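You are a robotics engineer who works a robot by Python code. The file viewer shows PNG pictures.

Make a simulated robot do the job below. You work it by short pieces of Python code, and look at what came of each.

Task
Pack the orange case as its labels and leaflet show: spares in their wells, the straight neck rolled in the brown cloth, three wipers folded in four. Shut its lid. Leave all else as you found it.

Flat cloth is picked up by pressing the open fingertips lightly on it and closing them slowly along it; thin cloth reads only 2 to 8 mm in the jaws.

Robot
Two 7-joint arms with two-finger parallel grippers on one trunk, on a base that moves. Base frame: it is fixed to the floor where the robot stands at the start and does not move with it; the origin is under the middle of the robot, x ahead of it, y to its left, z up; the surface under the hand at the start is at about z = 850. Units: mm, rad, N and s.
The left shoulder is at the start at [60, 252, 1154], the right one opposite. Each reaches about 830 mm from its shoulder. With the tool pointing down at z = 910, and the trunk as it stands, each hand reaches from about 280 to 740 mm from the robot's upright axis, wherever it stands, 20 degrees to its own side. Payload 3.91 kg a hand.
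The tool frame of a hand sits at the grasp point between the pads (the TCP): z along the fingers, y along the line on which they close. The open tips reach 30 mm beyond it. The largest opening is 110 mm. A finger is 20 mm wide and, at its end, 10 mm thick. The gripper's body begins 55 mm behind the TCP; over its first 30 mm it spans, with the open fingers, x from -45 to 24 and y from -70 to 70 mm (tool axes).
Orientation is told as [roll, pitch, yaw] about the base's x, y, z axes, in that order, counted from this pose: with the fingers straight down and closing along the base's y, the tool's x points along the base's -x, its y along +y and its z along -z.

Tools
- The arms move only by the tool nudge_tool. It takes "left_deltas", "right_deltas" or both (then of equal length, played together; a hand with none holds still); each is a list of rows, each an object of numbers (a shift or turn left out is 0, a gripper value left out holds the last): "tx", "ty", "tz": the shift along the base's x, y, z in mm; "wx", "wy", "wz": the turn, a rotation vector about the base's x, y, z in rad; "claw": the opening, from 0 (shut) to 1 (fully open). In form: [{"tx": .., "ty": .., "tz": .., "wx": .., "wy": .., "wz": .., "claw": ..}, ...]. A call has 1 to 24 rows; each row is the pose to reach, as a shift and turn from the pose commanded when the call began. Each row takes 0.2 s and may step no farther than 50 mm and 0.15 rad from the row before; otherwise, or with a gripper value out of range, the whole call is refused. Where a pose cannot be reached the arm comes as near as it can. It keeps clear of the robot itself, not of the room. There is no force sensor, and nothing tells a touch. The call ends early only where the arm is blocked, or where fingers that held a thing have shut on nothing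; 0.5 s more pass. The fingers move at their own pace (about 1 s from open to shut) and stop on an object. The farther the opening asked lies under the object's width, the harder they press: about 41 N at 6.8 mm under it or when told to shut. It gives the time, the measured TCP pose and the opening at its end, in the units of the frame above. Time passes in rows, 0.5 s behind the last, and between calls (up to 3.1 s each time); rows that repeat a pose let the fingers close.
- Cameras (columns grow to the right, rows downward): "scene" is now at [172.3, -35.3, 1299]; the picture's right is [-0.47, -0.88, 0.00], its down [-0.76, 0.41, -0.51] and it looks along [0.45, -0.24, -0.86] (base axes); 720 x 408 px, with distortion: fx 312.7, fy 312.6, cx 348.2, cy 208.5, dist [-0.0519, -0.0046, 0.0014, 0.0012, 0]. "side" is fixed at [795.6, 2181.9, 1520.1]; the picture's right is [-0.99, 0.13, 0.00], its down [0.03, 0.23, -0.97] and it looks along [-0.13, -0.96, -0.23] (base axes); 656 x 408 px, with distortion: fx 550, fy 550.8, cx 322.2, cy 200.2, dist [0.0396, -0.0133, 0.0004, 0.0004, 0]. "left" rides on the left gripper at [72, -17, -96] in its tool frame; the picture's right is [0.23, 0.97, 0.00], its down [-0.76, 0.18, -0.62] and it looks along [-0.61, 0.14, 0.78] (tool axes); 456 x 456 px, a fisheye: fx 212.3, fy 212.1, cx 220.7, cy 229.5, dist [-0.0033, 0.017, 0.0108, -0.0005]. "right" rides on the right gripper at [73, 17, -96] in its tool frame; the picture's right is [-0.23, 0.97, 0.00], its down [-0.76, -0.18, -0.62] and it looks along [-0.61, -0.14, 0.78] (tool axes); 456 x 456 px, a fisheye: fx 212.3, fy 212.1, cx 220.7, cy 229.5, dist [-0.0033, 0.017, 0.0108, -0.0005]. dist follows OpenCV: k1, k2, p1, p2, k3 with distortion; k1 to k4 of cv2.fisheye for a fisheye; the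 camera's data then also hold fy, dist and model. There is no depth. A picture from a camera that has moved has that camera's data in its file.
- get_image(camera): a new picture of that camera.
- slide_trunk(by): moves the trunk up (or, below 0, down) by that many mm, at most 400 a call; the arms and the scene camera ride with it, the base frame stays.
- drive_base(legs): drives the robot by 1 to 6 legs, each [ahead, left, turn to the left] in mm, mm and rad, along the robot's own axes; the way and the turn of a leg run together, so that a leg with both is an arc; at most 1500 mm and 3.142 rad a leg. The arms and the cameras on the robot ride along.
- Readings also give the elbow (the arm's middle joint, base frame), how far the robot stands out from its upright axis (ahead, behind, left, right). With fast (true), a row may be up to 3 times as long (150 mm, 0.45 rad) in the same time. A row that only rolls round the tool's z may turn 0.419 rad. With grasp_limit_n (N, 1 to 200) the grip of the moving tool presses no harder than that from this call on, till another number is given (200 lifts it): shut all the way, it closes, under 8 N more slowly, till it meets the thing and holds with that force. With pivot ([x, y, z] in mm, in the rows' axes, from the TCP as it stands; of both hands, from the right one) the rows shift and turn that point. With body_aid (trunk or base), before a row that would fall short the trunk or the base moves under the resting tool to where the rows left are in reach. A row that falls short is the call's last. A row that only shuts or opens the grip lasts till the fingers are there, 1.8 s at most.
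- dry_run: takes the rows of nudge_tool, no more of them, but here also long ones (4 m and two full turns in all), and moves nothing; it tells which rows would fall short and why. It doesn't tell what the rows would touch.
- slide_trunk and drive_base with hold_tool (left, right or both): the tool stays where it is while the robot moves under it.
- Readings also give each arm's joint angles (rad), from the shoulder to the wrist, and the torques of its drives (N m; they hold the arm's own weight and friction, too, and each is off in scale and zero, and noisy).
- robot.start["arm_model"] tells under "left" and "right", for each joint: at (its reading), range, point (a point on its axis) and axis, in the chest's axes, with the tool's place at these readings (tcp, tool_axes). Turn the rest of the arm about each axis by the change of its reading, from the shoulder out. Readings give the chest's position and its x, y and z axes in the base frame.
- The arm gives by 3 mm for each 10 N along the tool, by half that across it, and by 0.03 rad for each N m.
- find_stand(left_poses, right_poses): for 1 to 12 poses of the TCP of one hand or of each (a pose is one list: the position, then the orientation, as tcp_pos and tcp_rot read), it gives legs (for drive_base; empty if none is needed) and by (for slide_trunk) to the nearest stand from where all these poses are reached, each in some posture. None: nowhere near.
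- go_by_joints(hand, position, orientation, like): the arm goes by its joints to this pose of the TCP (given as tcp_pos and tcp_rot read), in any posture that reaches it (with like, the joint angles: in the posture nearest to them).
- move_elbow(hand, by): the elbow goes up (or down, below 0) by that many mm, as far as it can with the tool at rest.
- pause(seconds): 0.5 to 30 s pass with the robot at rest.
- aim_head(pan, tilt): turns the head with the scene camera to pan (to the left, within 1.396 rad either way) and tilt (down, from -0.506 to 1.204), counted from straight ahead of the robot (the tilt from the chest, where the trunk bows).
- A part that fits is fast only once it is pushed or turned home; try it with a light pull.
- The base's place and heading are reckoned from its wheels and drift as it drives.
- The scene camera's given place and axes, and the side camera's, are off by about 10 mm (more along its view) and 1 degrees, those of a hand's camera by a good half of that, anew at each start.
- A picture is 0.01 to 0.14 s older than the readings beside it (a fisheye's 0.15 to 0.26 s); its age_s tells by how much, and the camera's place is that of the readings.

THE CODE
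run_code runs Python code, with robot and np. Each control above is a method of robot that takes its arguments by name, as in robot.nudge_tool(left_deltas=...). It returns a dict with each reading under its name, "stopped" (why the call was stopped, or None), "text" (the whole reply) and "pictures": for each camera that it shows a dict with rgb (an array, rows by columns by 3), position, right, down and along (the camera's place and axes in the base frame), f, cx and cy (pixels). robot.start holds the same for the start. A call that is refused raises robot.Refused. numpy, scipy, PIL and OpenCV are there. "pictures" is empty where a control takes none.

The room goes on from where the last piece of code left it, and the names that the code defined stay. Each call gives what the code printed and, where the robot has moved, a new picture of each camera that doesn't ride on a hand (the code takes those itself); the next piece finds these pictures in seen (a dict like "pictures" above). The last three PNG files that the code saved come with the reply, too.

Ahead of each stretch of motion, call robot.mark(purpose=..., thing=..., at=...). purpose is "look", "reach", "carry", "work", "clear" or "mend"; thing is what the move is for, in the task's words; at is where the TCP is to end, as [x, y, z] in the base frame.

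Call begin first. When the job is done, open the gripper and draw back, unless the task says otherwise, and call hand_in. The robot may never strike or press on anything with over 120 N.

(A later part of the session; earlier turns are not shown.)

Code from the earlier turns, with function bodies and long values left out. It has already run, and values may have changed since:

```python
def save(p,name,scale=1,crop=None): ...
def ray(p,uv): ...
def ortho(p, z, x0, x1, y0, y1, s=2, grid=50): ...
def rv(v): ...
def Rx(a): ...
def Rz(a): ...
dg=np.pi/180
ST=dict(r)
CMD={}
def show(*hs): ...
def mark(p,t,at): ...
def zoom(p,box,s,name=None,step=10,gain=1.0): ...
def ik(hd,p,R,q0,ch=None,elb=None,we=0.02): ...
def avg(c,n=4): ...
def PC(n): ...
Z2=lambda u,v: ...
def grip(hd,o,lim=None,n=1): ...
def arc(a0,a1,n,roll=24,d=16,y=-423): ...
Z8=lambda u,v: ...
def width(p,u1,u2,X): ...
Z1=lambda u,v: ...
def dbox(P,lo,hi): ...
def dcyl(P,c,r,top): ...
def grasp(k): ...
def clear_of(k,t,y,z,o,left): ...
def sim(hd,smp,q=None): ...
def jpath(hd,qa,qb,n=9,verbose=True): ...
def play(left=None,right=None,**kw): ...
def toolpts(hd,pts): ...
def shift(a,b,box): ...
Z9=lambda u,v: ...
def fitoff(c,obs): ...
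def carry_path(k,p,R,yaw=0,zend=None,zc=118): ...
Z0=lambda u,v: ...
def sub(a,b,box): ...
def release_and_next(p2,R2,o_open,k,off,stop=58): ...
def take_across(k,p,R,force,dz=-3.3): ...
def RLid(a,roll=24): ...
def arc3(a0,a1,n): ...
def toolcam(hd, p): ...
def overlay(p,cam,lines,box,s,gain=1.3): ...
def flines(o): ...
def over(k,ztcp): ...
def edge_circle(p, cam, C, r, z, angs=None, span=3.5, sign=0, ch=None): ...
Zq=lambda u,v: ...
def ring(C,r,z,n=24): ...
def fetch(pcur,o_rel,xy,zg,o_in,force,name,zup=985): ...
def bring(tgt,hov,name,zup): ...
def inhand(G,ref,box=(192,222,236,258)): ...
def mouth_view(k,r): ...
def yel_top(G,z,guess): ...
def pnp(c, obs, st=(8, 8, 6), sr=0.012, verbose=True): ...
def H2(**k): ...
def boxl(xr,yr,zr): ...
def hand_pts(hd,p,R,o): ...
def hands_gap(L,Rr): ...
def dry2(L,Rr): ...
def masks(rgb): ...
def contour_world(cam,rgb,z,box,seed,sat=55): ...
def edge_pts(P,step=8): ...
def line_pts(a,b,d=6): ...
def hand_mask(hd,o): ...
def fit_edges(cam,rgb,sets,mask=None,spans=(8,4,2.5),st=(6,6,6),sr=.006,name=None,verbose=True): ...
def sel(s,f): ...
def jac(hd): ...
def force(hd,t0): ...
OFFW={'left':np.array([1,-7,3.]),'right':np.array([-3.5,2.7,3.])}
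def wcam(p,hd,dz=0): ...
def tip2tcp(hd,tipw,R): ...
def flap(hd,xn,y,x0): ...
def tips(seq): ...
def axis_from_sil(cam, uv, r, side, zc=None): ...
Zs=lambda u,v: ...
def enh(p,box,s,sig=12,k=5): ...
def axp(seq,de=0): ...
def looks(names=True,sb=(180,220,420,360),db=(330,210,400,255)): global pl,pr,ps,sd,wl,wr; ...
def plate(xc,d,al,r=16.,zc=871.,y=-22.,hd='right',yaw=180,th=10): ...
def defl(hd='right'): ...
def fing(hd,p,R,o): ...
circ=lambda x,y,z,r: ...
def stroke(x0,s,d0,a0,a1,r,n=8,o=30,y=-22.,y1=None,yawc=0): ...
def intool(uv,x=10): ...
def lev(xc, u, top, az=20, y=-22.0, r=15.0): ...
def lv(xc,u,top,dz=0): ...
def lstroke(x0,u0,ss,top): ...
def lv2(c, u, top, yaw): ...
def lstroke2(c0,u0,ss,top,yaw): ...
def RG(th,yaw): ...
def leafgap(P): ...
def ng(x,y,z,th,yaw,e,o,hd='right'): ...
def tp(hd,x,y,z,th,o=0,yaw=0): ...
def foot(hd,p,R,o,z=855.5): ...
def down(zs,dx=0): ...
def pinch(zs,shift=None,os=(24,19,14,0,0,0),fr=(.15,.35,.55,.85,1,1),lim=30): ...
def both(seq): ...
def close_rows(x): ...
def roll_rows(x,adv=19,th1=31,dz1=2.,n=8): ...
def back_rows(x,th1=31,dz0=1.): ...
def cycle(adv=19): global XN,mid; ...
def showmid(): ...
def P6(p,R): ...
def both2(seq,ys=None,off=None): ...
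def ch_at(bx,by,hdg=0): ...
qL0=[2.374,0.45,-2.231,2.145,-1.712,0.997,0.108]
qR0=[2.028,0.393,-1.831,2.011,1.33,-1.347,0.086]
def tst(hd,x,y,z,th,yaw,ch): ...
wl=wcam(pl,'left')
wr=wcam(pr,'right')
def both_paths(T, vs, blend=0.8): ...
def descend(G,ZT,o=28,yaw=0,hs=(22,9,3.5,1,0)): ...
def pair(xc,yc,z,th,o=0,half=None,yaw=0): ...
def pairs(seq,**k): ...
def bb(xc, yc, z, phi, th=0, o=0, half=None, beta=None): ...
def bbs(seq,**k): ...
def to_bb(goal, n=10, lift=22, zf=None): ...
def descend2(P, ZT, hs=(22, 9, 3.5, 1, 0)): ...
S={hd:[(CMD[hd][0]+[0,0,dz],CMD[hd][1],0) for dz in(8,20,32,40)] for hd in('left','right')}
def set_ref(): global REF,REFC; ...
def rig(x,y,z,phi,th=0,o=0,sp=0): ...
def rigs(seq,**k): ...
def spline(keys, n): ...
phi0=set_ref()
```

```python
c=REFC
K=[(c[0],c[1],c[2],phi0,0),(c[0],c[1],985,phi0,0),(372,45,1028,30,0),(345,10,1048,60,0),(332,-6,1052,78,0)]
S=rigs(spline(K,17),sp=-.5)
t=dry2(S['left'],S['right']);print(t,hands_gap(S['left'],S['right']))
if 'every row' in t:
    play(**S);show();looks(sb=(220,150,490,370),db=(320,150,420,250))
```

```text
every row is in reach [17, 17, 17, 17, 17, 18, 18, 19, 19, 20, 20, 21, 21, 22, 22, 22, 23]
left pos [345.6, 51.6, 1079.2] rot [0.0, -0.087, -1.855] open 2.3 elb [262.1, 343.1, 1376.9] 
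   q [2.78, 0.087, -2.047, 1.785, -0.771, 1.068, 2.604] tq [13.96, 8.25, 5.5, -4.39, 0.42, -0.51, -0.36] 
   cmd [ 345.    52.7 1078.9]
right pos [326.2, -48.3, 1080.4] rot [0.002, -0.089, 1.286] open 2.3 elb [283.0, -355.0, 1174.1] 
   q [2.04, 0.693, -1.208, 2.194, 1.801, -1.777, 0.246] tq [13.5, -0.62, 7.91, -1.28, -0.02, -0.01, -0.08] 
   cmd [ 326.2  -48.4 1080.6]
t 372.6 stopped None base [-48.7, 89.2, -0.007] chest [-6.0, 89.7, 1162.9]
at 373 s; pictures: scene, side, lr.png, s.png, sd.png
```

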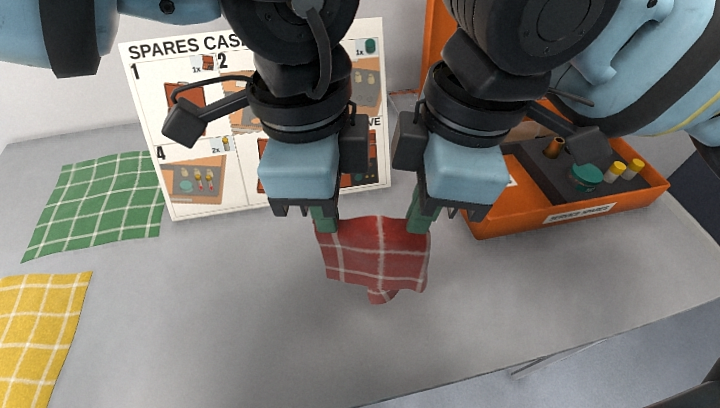

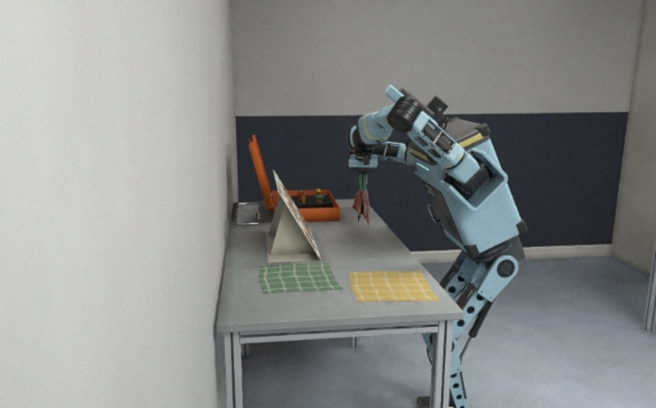

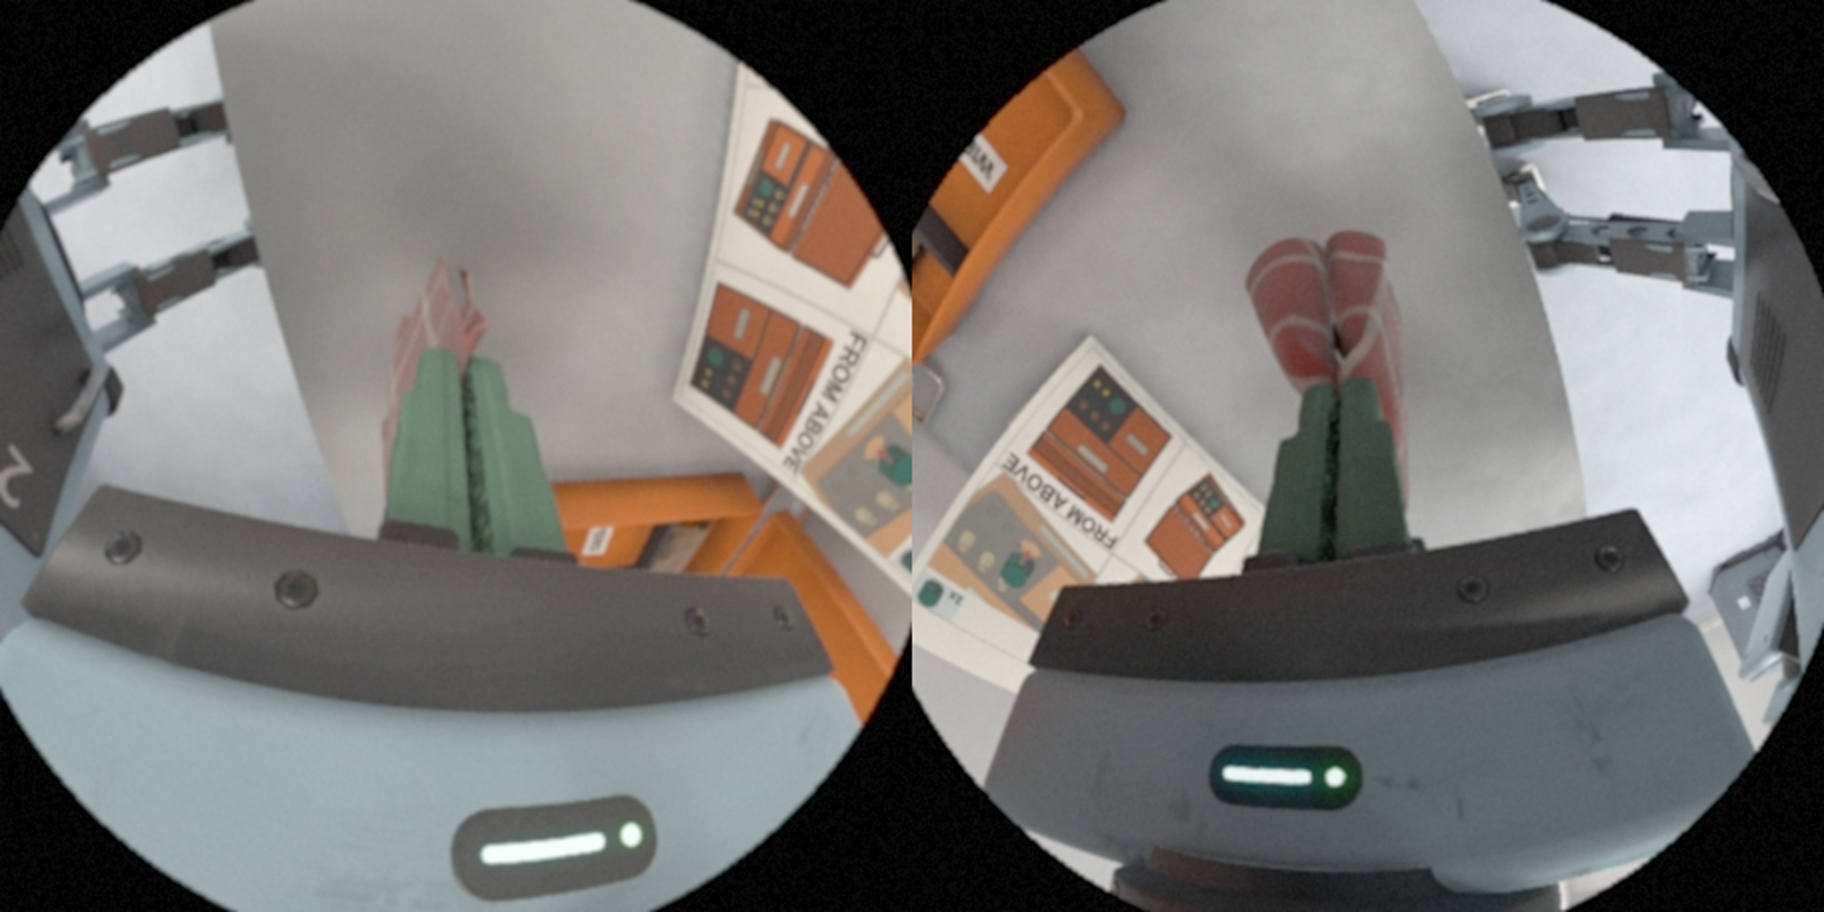

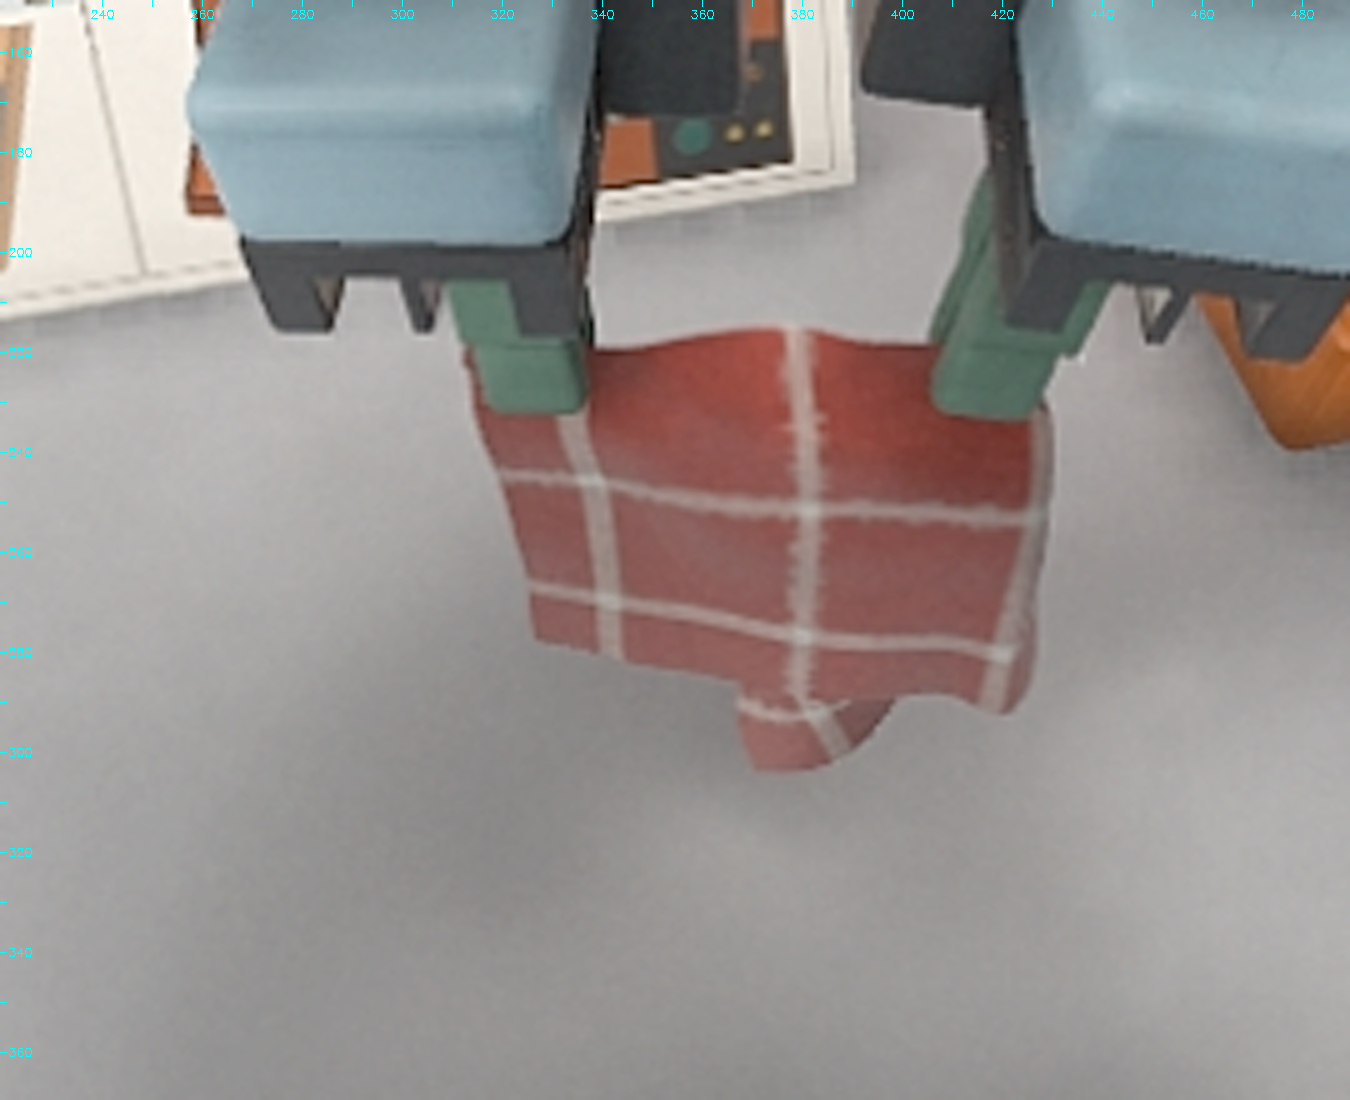

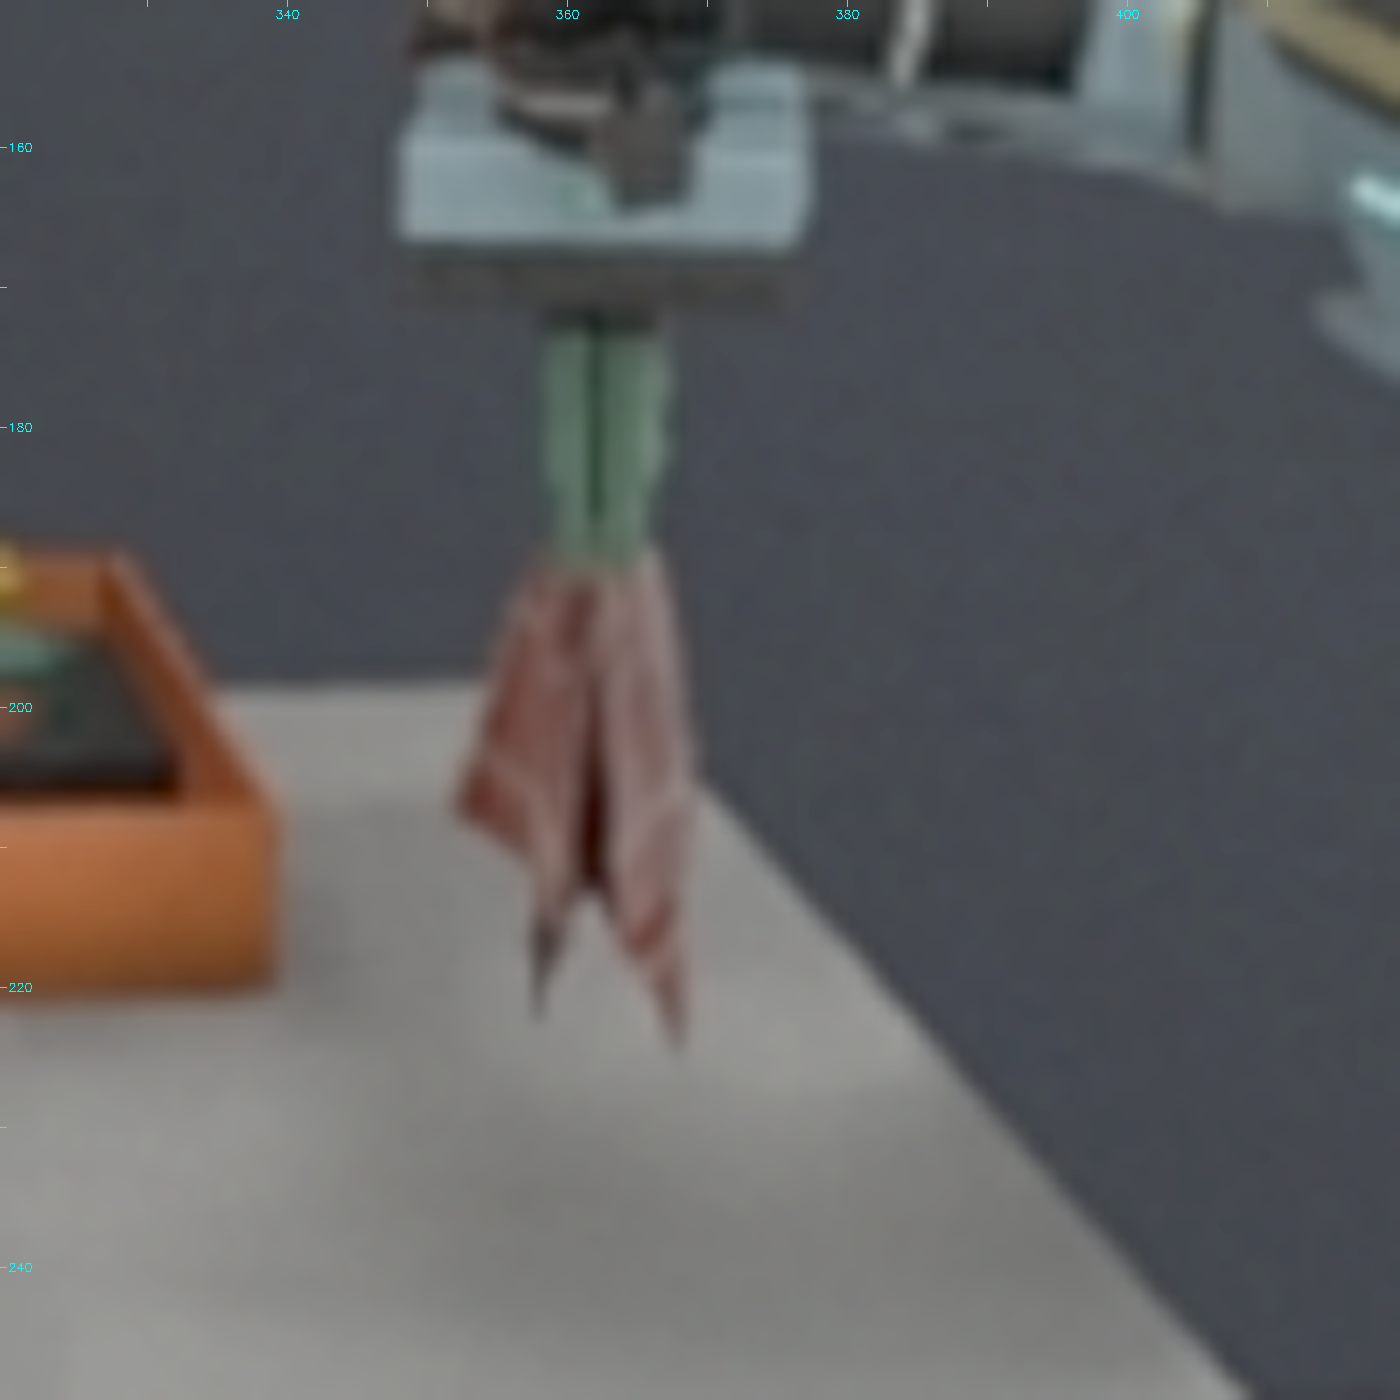

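```python
pl=avg('left',10);pr=avg('right',10);ps=avg('scene',6);wl=wcam(pl,'left');wr=wcam(pr,'right')
a=zoom(pl,(185,115,265,205),10,gain=1.3);b=zoom(pr,(160,105,255,195),10,gain=1.3);save(np.hstack([a,b]),'lr.png')
cs=pnp(ps,H2(lBL=(344,441),lBR=(782,373),gNR=(318,473),gNL=(41,526),yFR=(186,541),cbNL=(957,479)))
P=rig(332,-6,1052,78);tips={hd:P[hd][0]+OFFW[hd]+P[hd][1][:,2]*30 for hd in P};print(tips)
u=Rz(78*dg)[:,0];n=np.cross(u,[0,0,1])
def onplane(cam,uv,p0,n):
    d=ray(cam,uv);d=d[1] if isinstance(d,tuple) else d
    return cam['position']+d*((p0-cam['position'])@n)/(d@n)
for name,uv,off in[('inner corner',(370.5,303),-22),('inner edge',(367,287),-20),('outer corner',(326.5,277),-12),('B',(420,292),-10),('A1',(312.5,219),0),('O',(428,229),0)]:
    Q=onplane(cs,uv,tips['right']+n*off,n)-tips['right'];print(name,round(Q@u),round(Q[2]))
print(n)
```

```text
pnp d [ 7.4 -9.1  1.9] rot [-0.43, -0.48, -0.12] res 1.3
{'left': array([ 341.8,   40.1, 1052. ]), 'right': array([ 322.2,  -52.1, 1052. ])}
inner corner 42 -161
inner edge 50 -113
outer corner 101 -101
B -27 -151
A1 111 5
O -11 -13
[ 1.  -0.2  0. ]
at 373 s; pictures: lr.png
```

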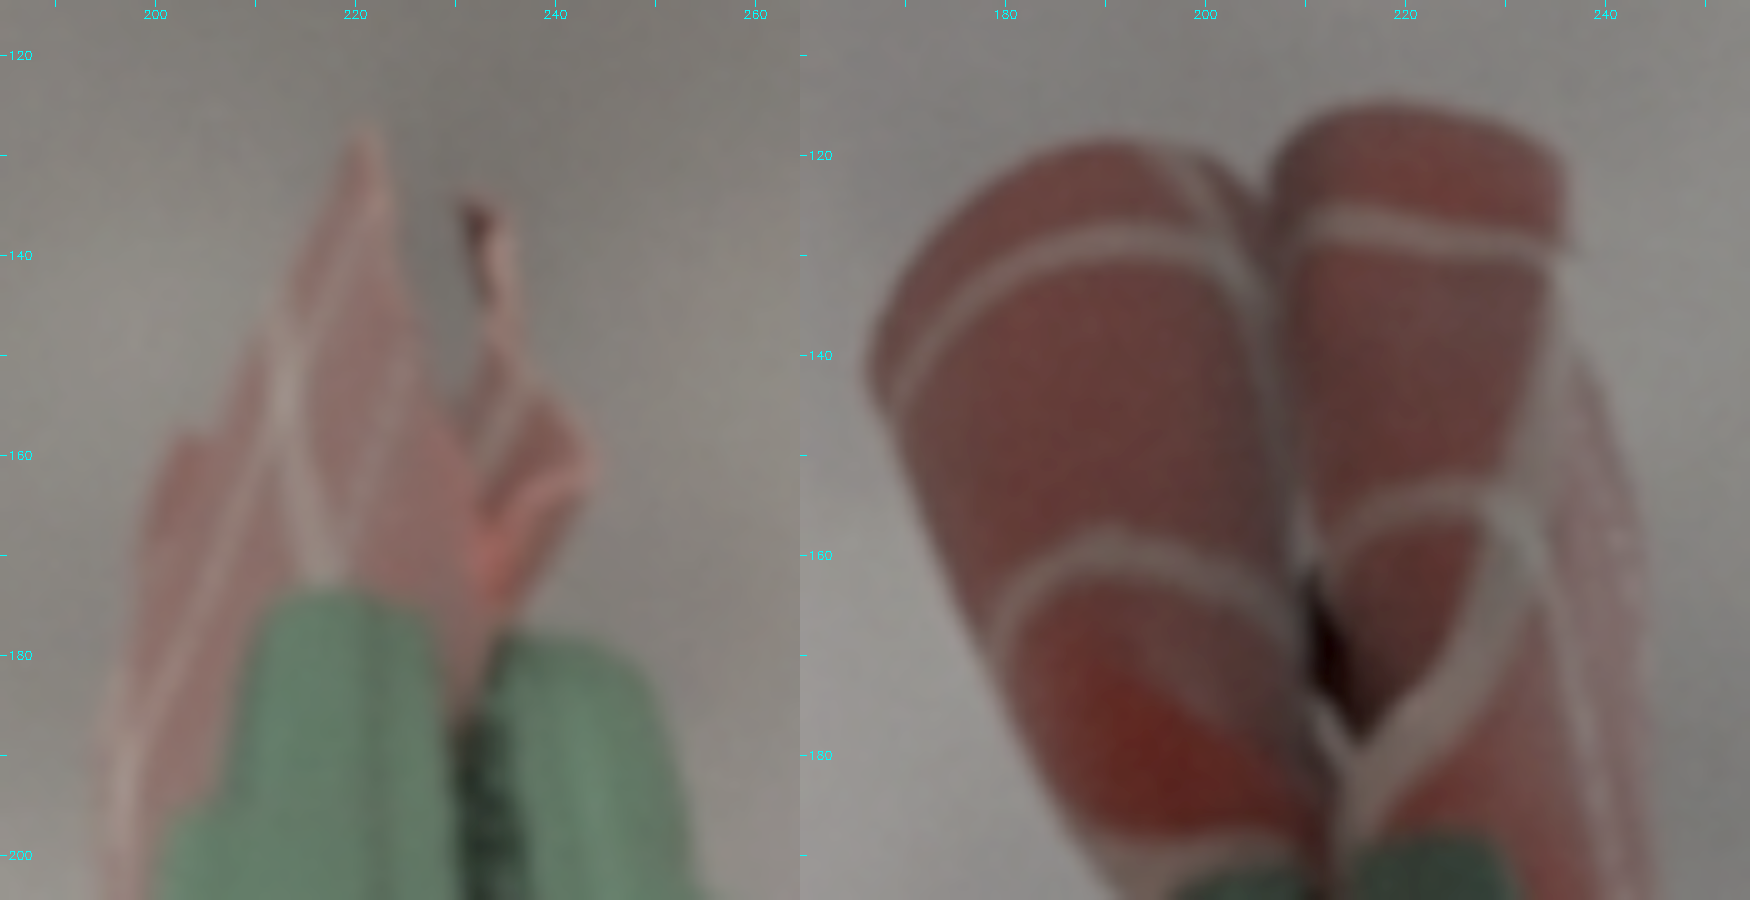

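```python
mark('mend','red wiper',[340,30,1010])
B0={hd:list(CMD[hd]) for hd in('left','right')}
piv=tips['right']+np.array([0,0,5.])+u*4
def swing(al,ar,adv=0,o=0,inw=0):
    out={}
    for hd,a in(('left',al),('right',ar)):
        Q=rv(-n*a*dg);p,R,_=B0[hd];q=piv+Q@(p+OFFW[hd]-piv)-OFFW[hd];R2=Q@R
        if hd=='left': q=q+R2[:,2]*adv-(Q@u)*inw
        out[hd]=(q,R2,o if hd=='left' else 0)
    return out
def swings(seq):
    L=[swing(*a) for a in seq];return {hd:[l[hd] for l in L] for hd in('left','right')}
print(swing(45,10)['left'][0]+swing(45,10)['left'][1][:,2]*30+OFFW['left'])
S=swings([(a,a*.25,0,0,min(2,a/10)) for a in(3,8,15,22,29,36,42,46,48)])
t=dry2(S['left'],S['right']);print(t,hands_gap(S['left'],S['right']))
if 'every row' in t:
    play(**S);show();looks(sb=(220,170,490,390),db=(320,150,420,250))
```

```text
[335.5  10.6 989.8]
every row is in reach [26, 31, 38, 46, 54, 62, 69, 73, 74]
left pos [343.4, 38.6, 1003.5] rot [0.093, -0.923, -1.904] open 2.3 elb [314.9, 474.9, 1210.9] 
   q [2.225, 0.499, -1.939, 2.002, -0.846, 0.435, 2.264] tq [16.5, 3.4, 8.27, -1.26, 0.45, -0.91, -0.33] 
   cmd [ 342.2   39.5 1003.3]
right pos [327.3, -43.5, 1081.2] rot [-0.014, 0.12, 1.284] open 2.3 elb [291.1, -324.9, 1235.0] 
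   q [2.272, 0.592, -1.485, 2.108, 1.899, -1.775, 0.25] tq [13.3, -0.87, 8.1, -2.08, -0.1, -0.13, -0.13] 
   cmd [ 327.3  -43.2 1081.4]
t 375.6 stopped None base [-48.7, 89.2, -0.007] chest [-6.3, 89.8, 1163.5]
at 377 s; pictures: scene, side, lr.png, s.png, sd.png
```

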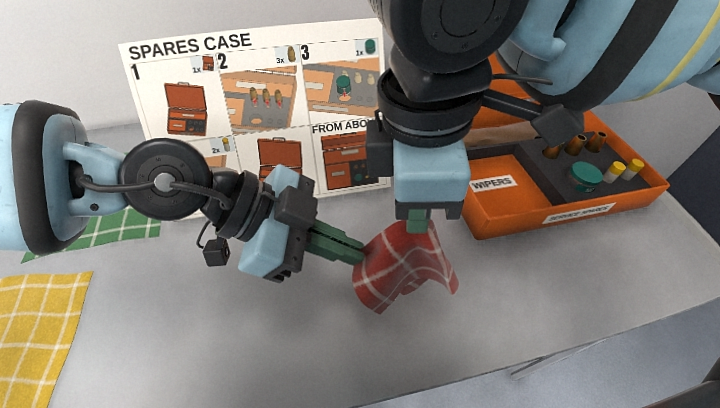

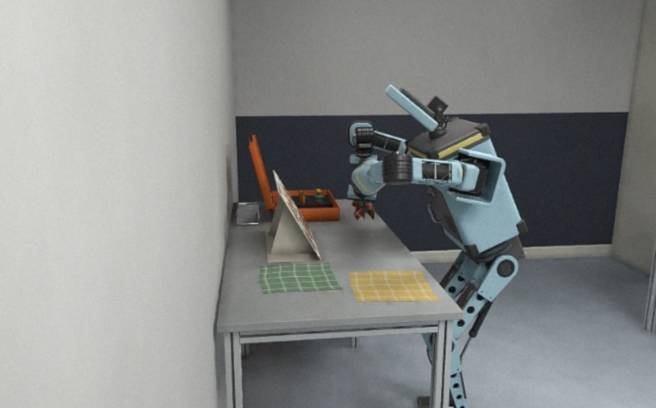

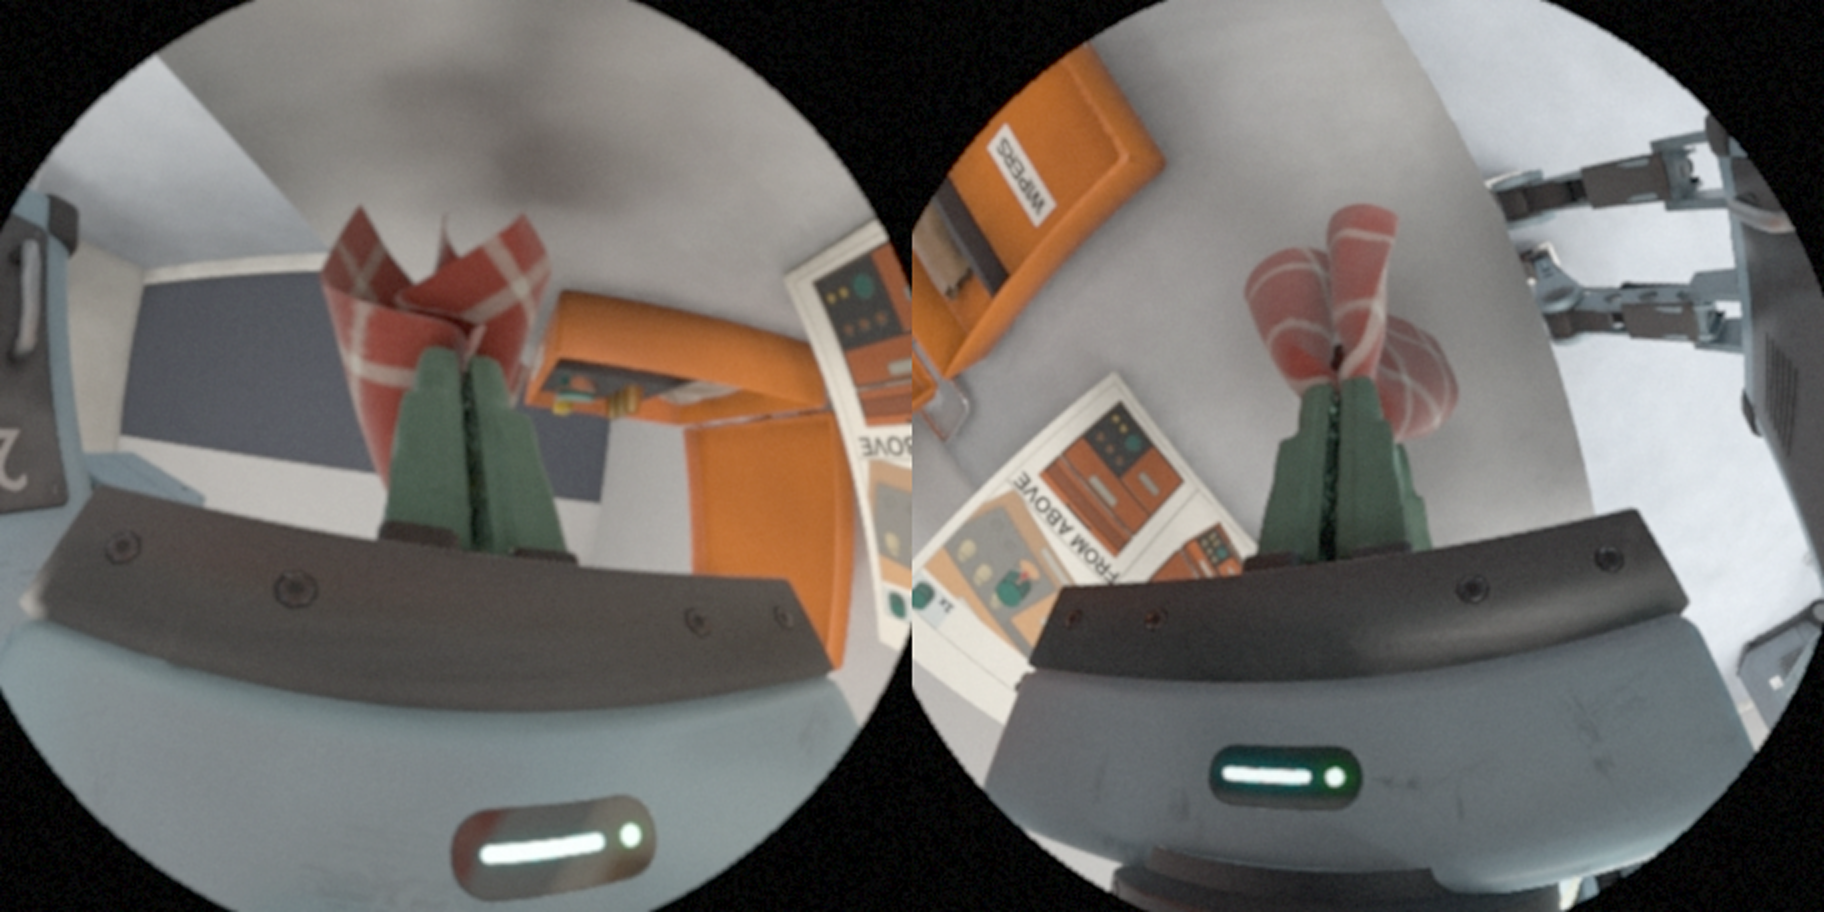

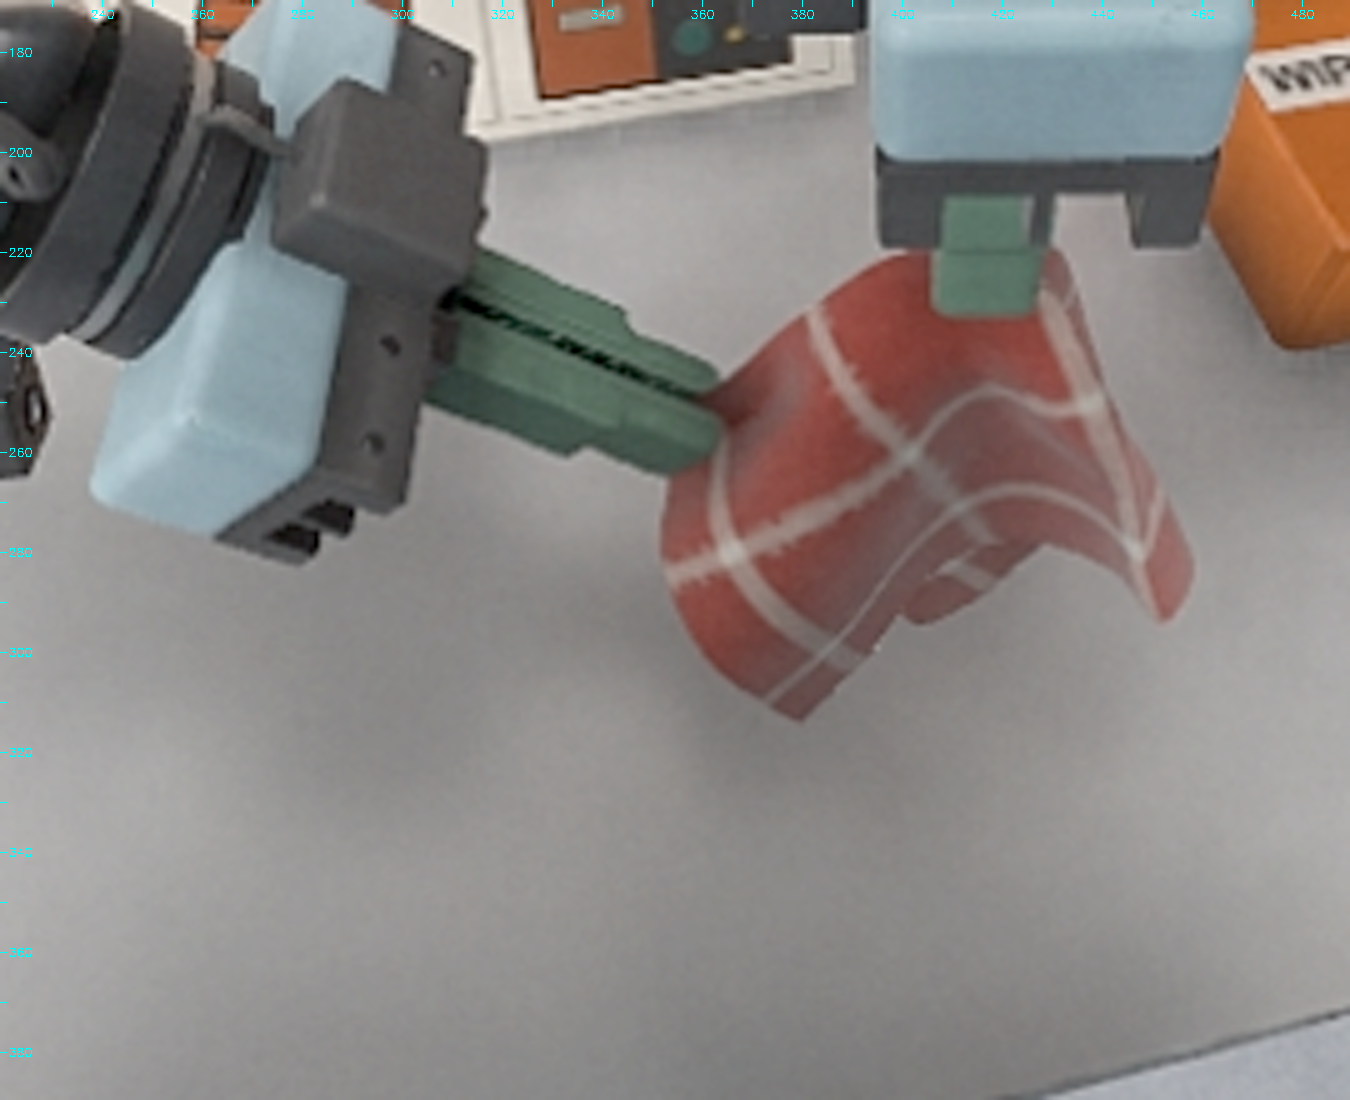

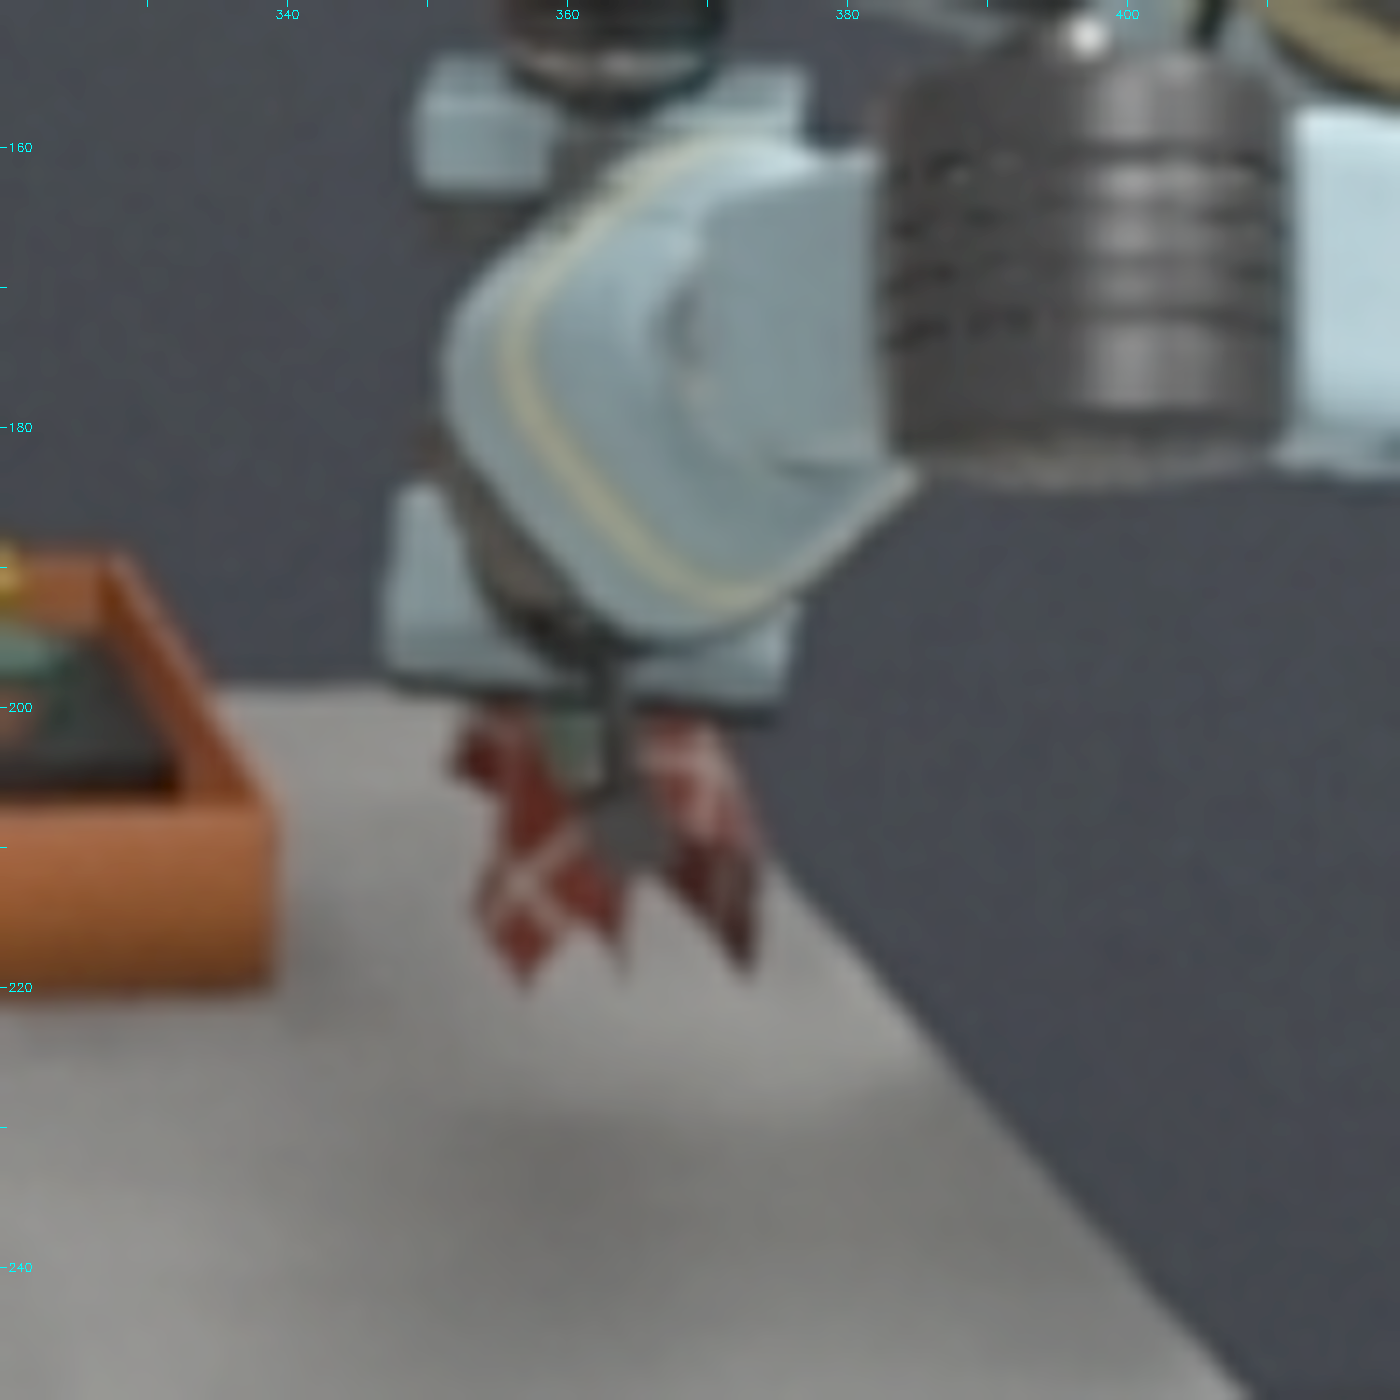

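```python
pl=avg('left',16);zoom(pl,(150,95,290,215),12,'lr.png',gain=1.4)
```

```text
at 377 s; pictures: lr.png
```

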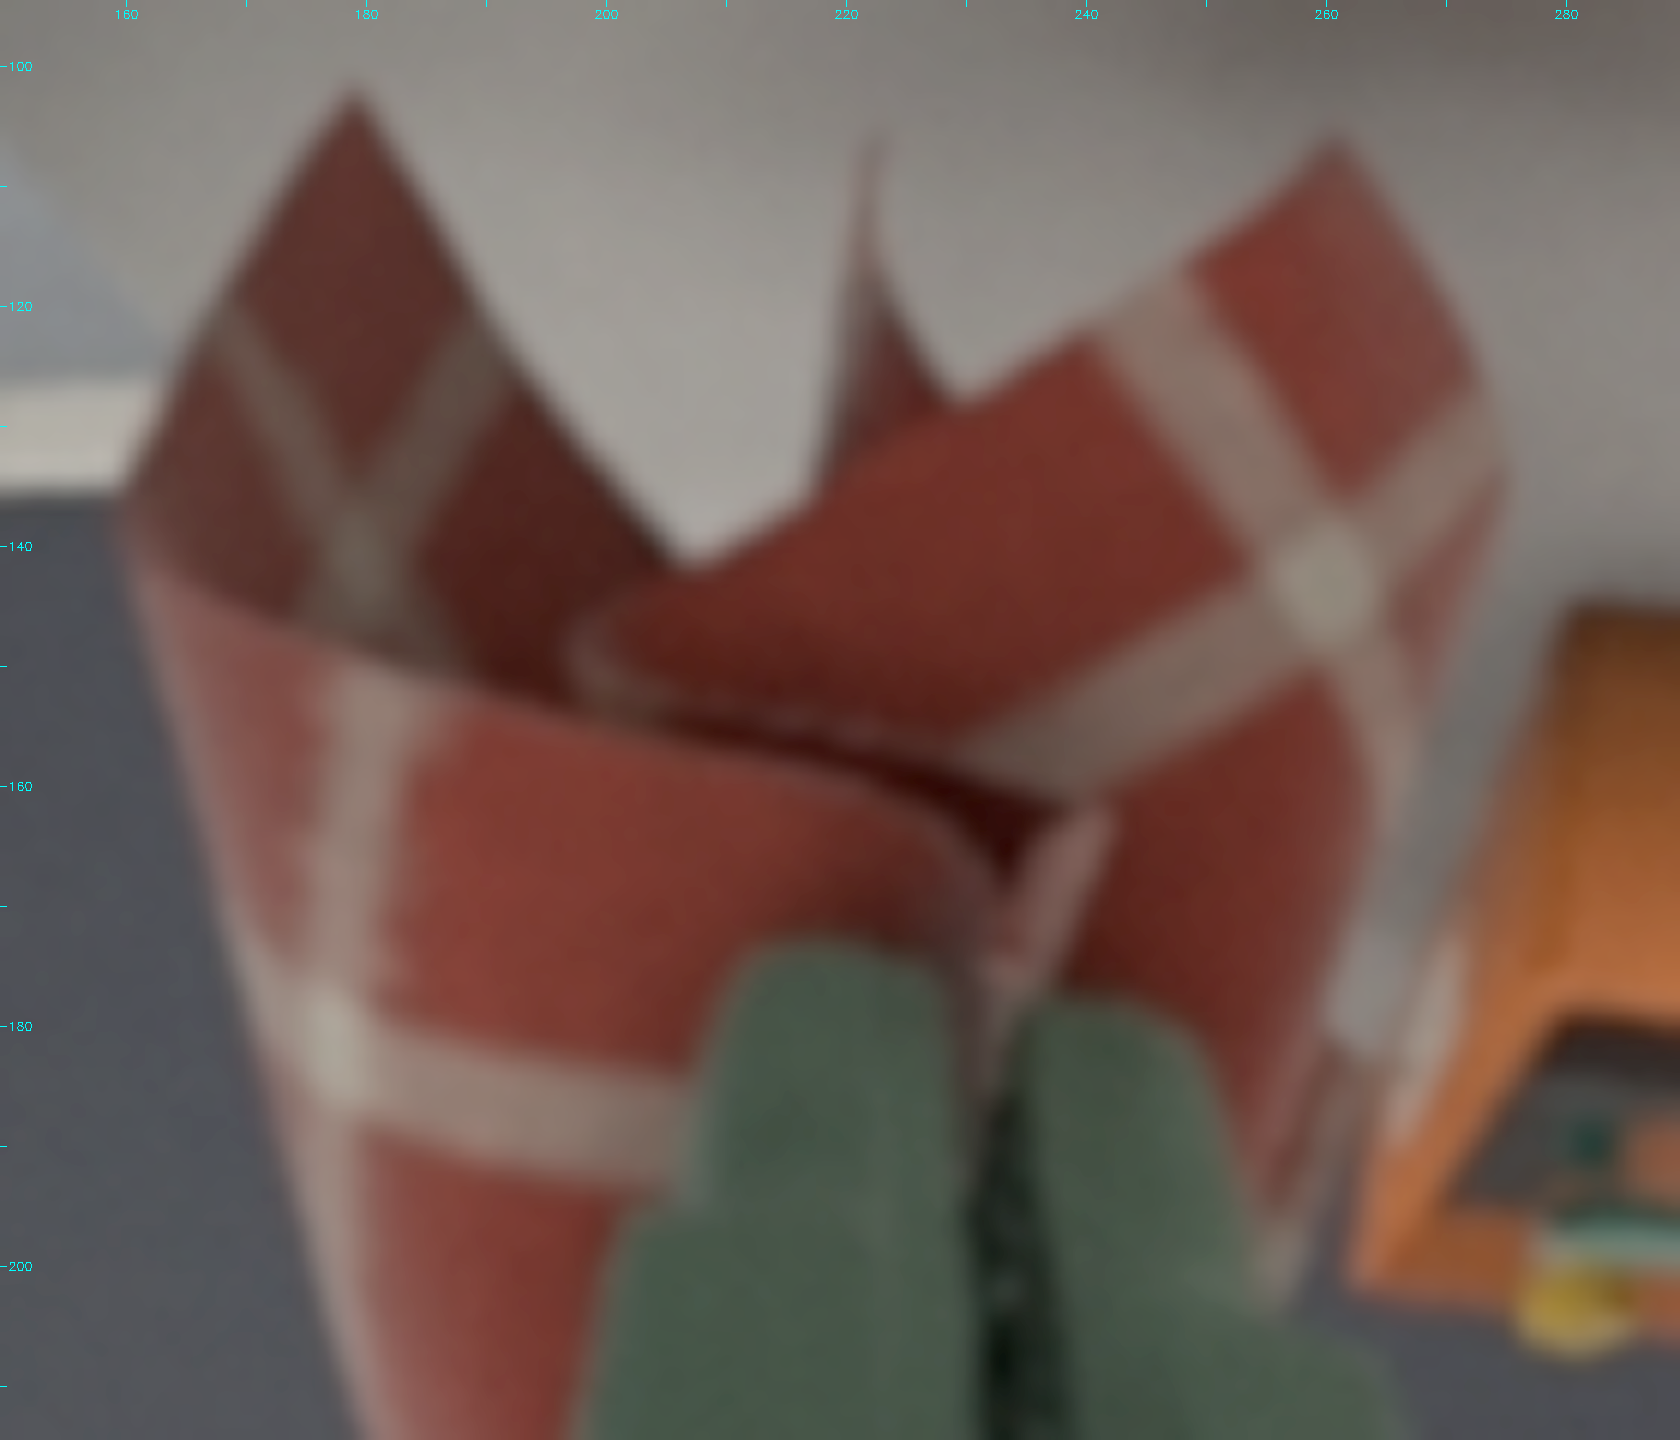

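```python
S=swings([(48,12,0,10,2),(48,12,0,28,2),(48,12,0,46,2)])
play(left=S['left']);looks(sb=(220,170,490,390),db=(320,150,420,250));pl=avg('left',16);zoom(pl,(150,95,300,225),12,'sd.png',gain=1.4)
```

```text
at 378 s; pictures: scene, side, lr.png, s.png, sd.png
```

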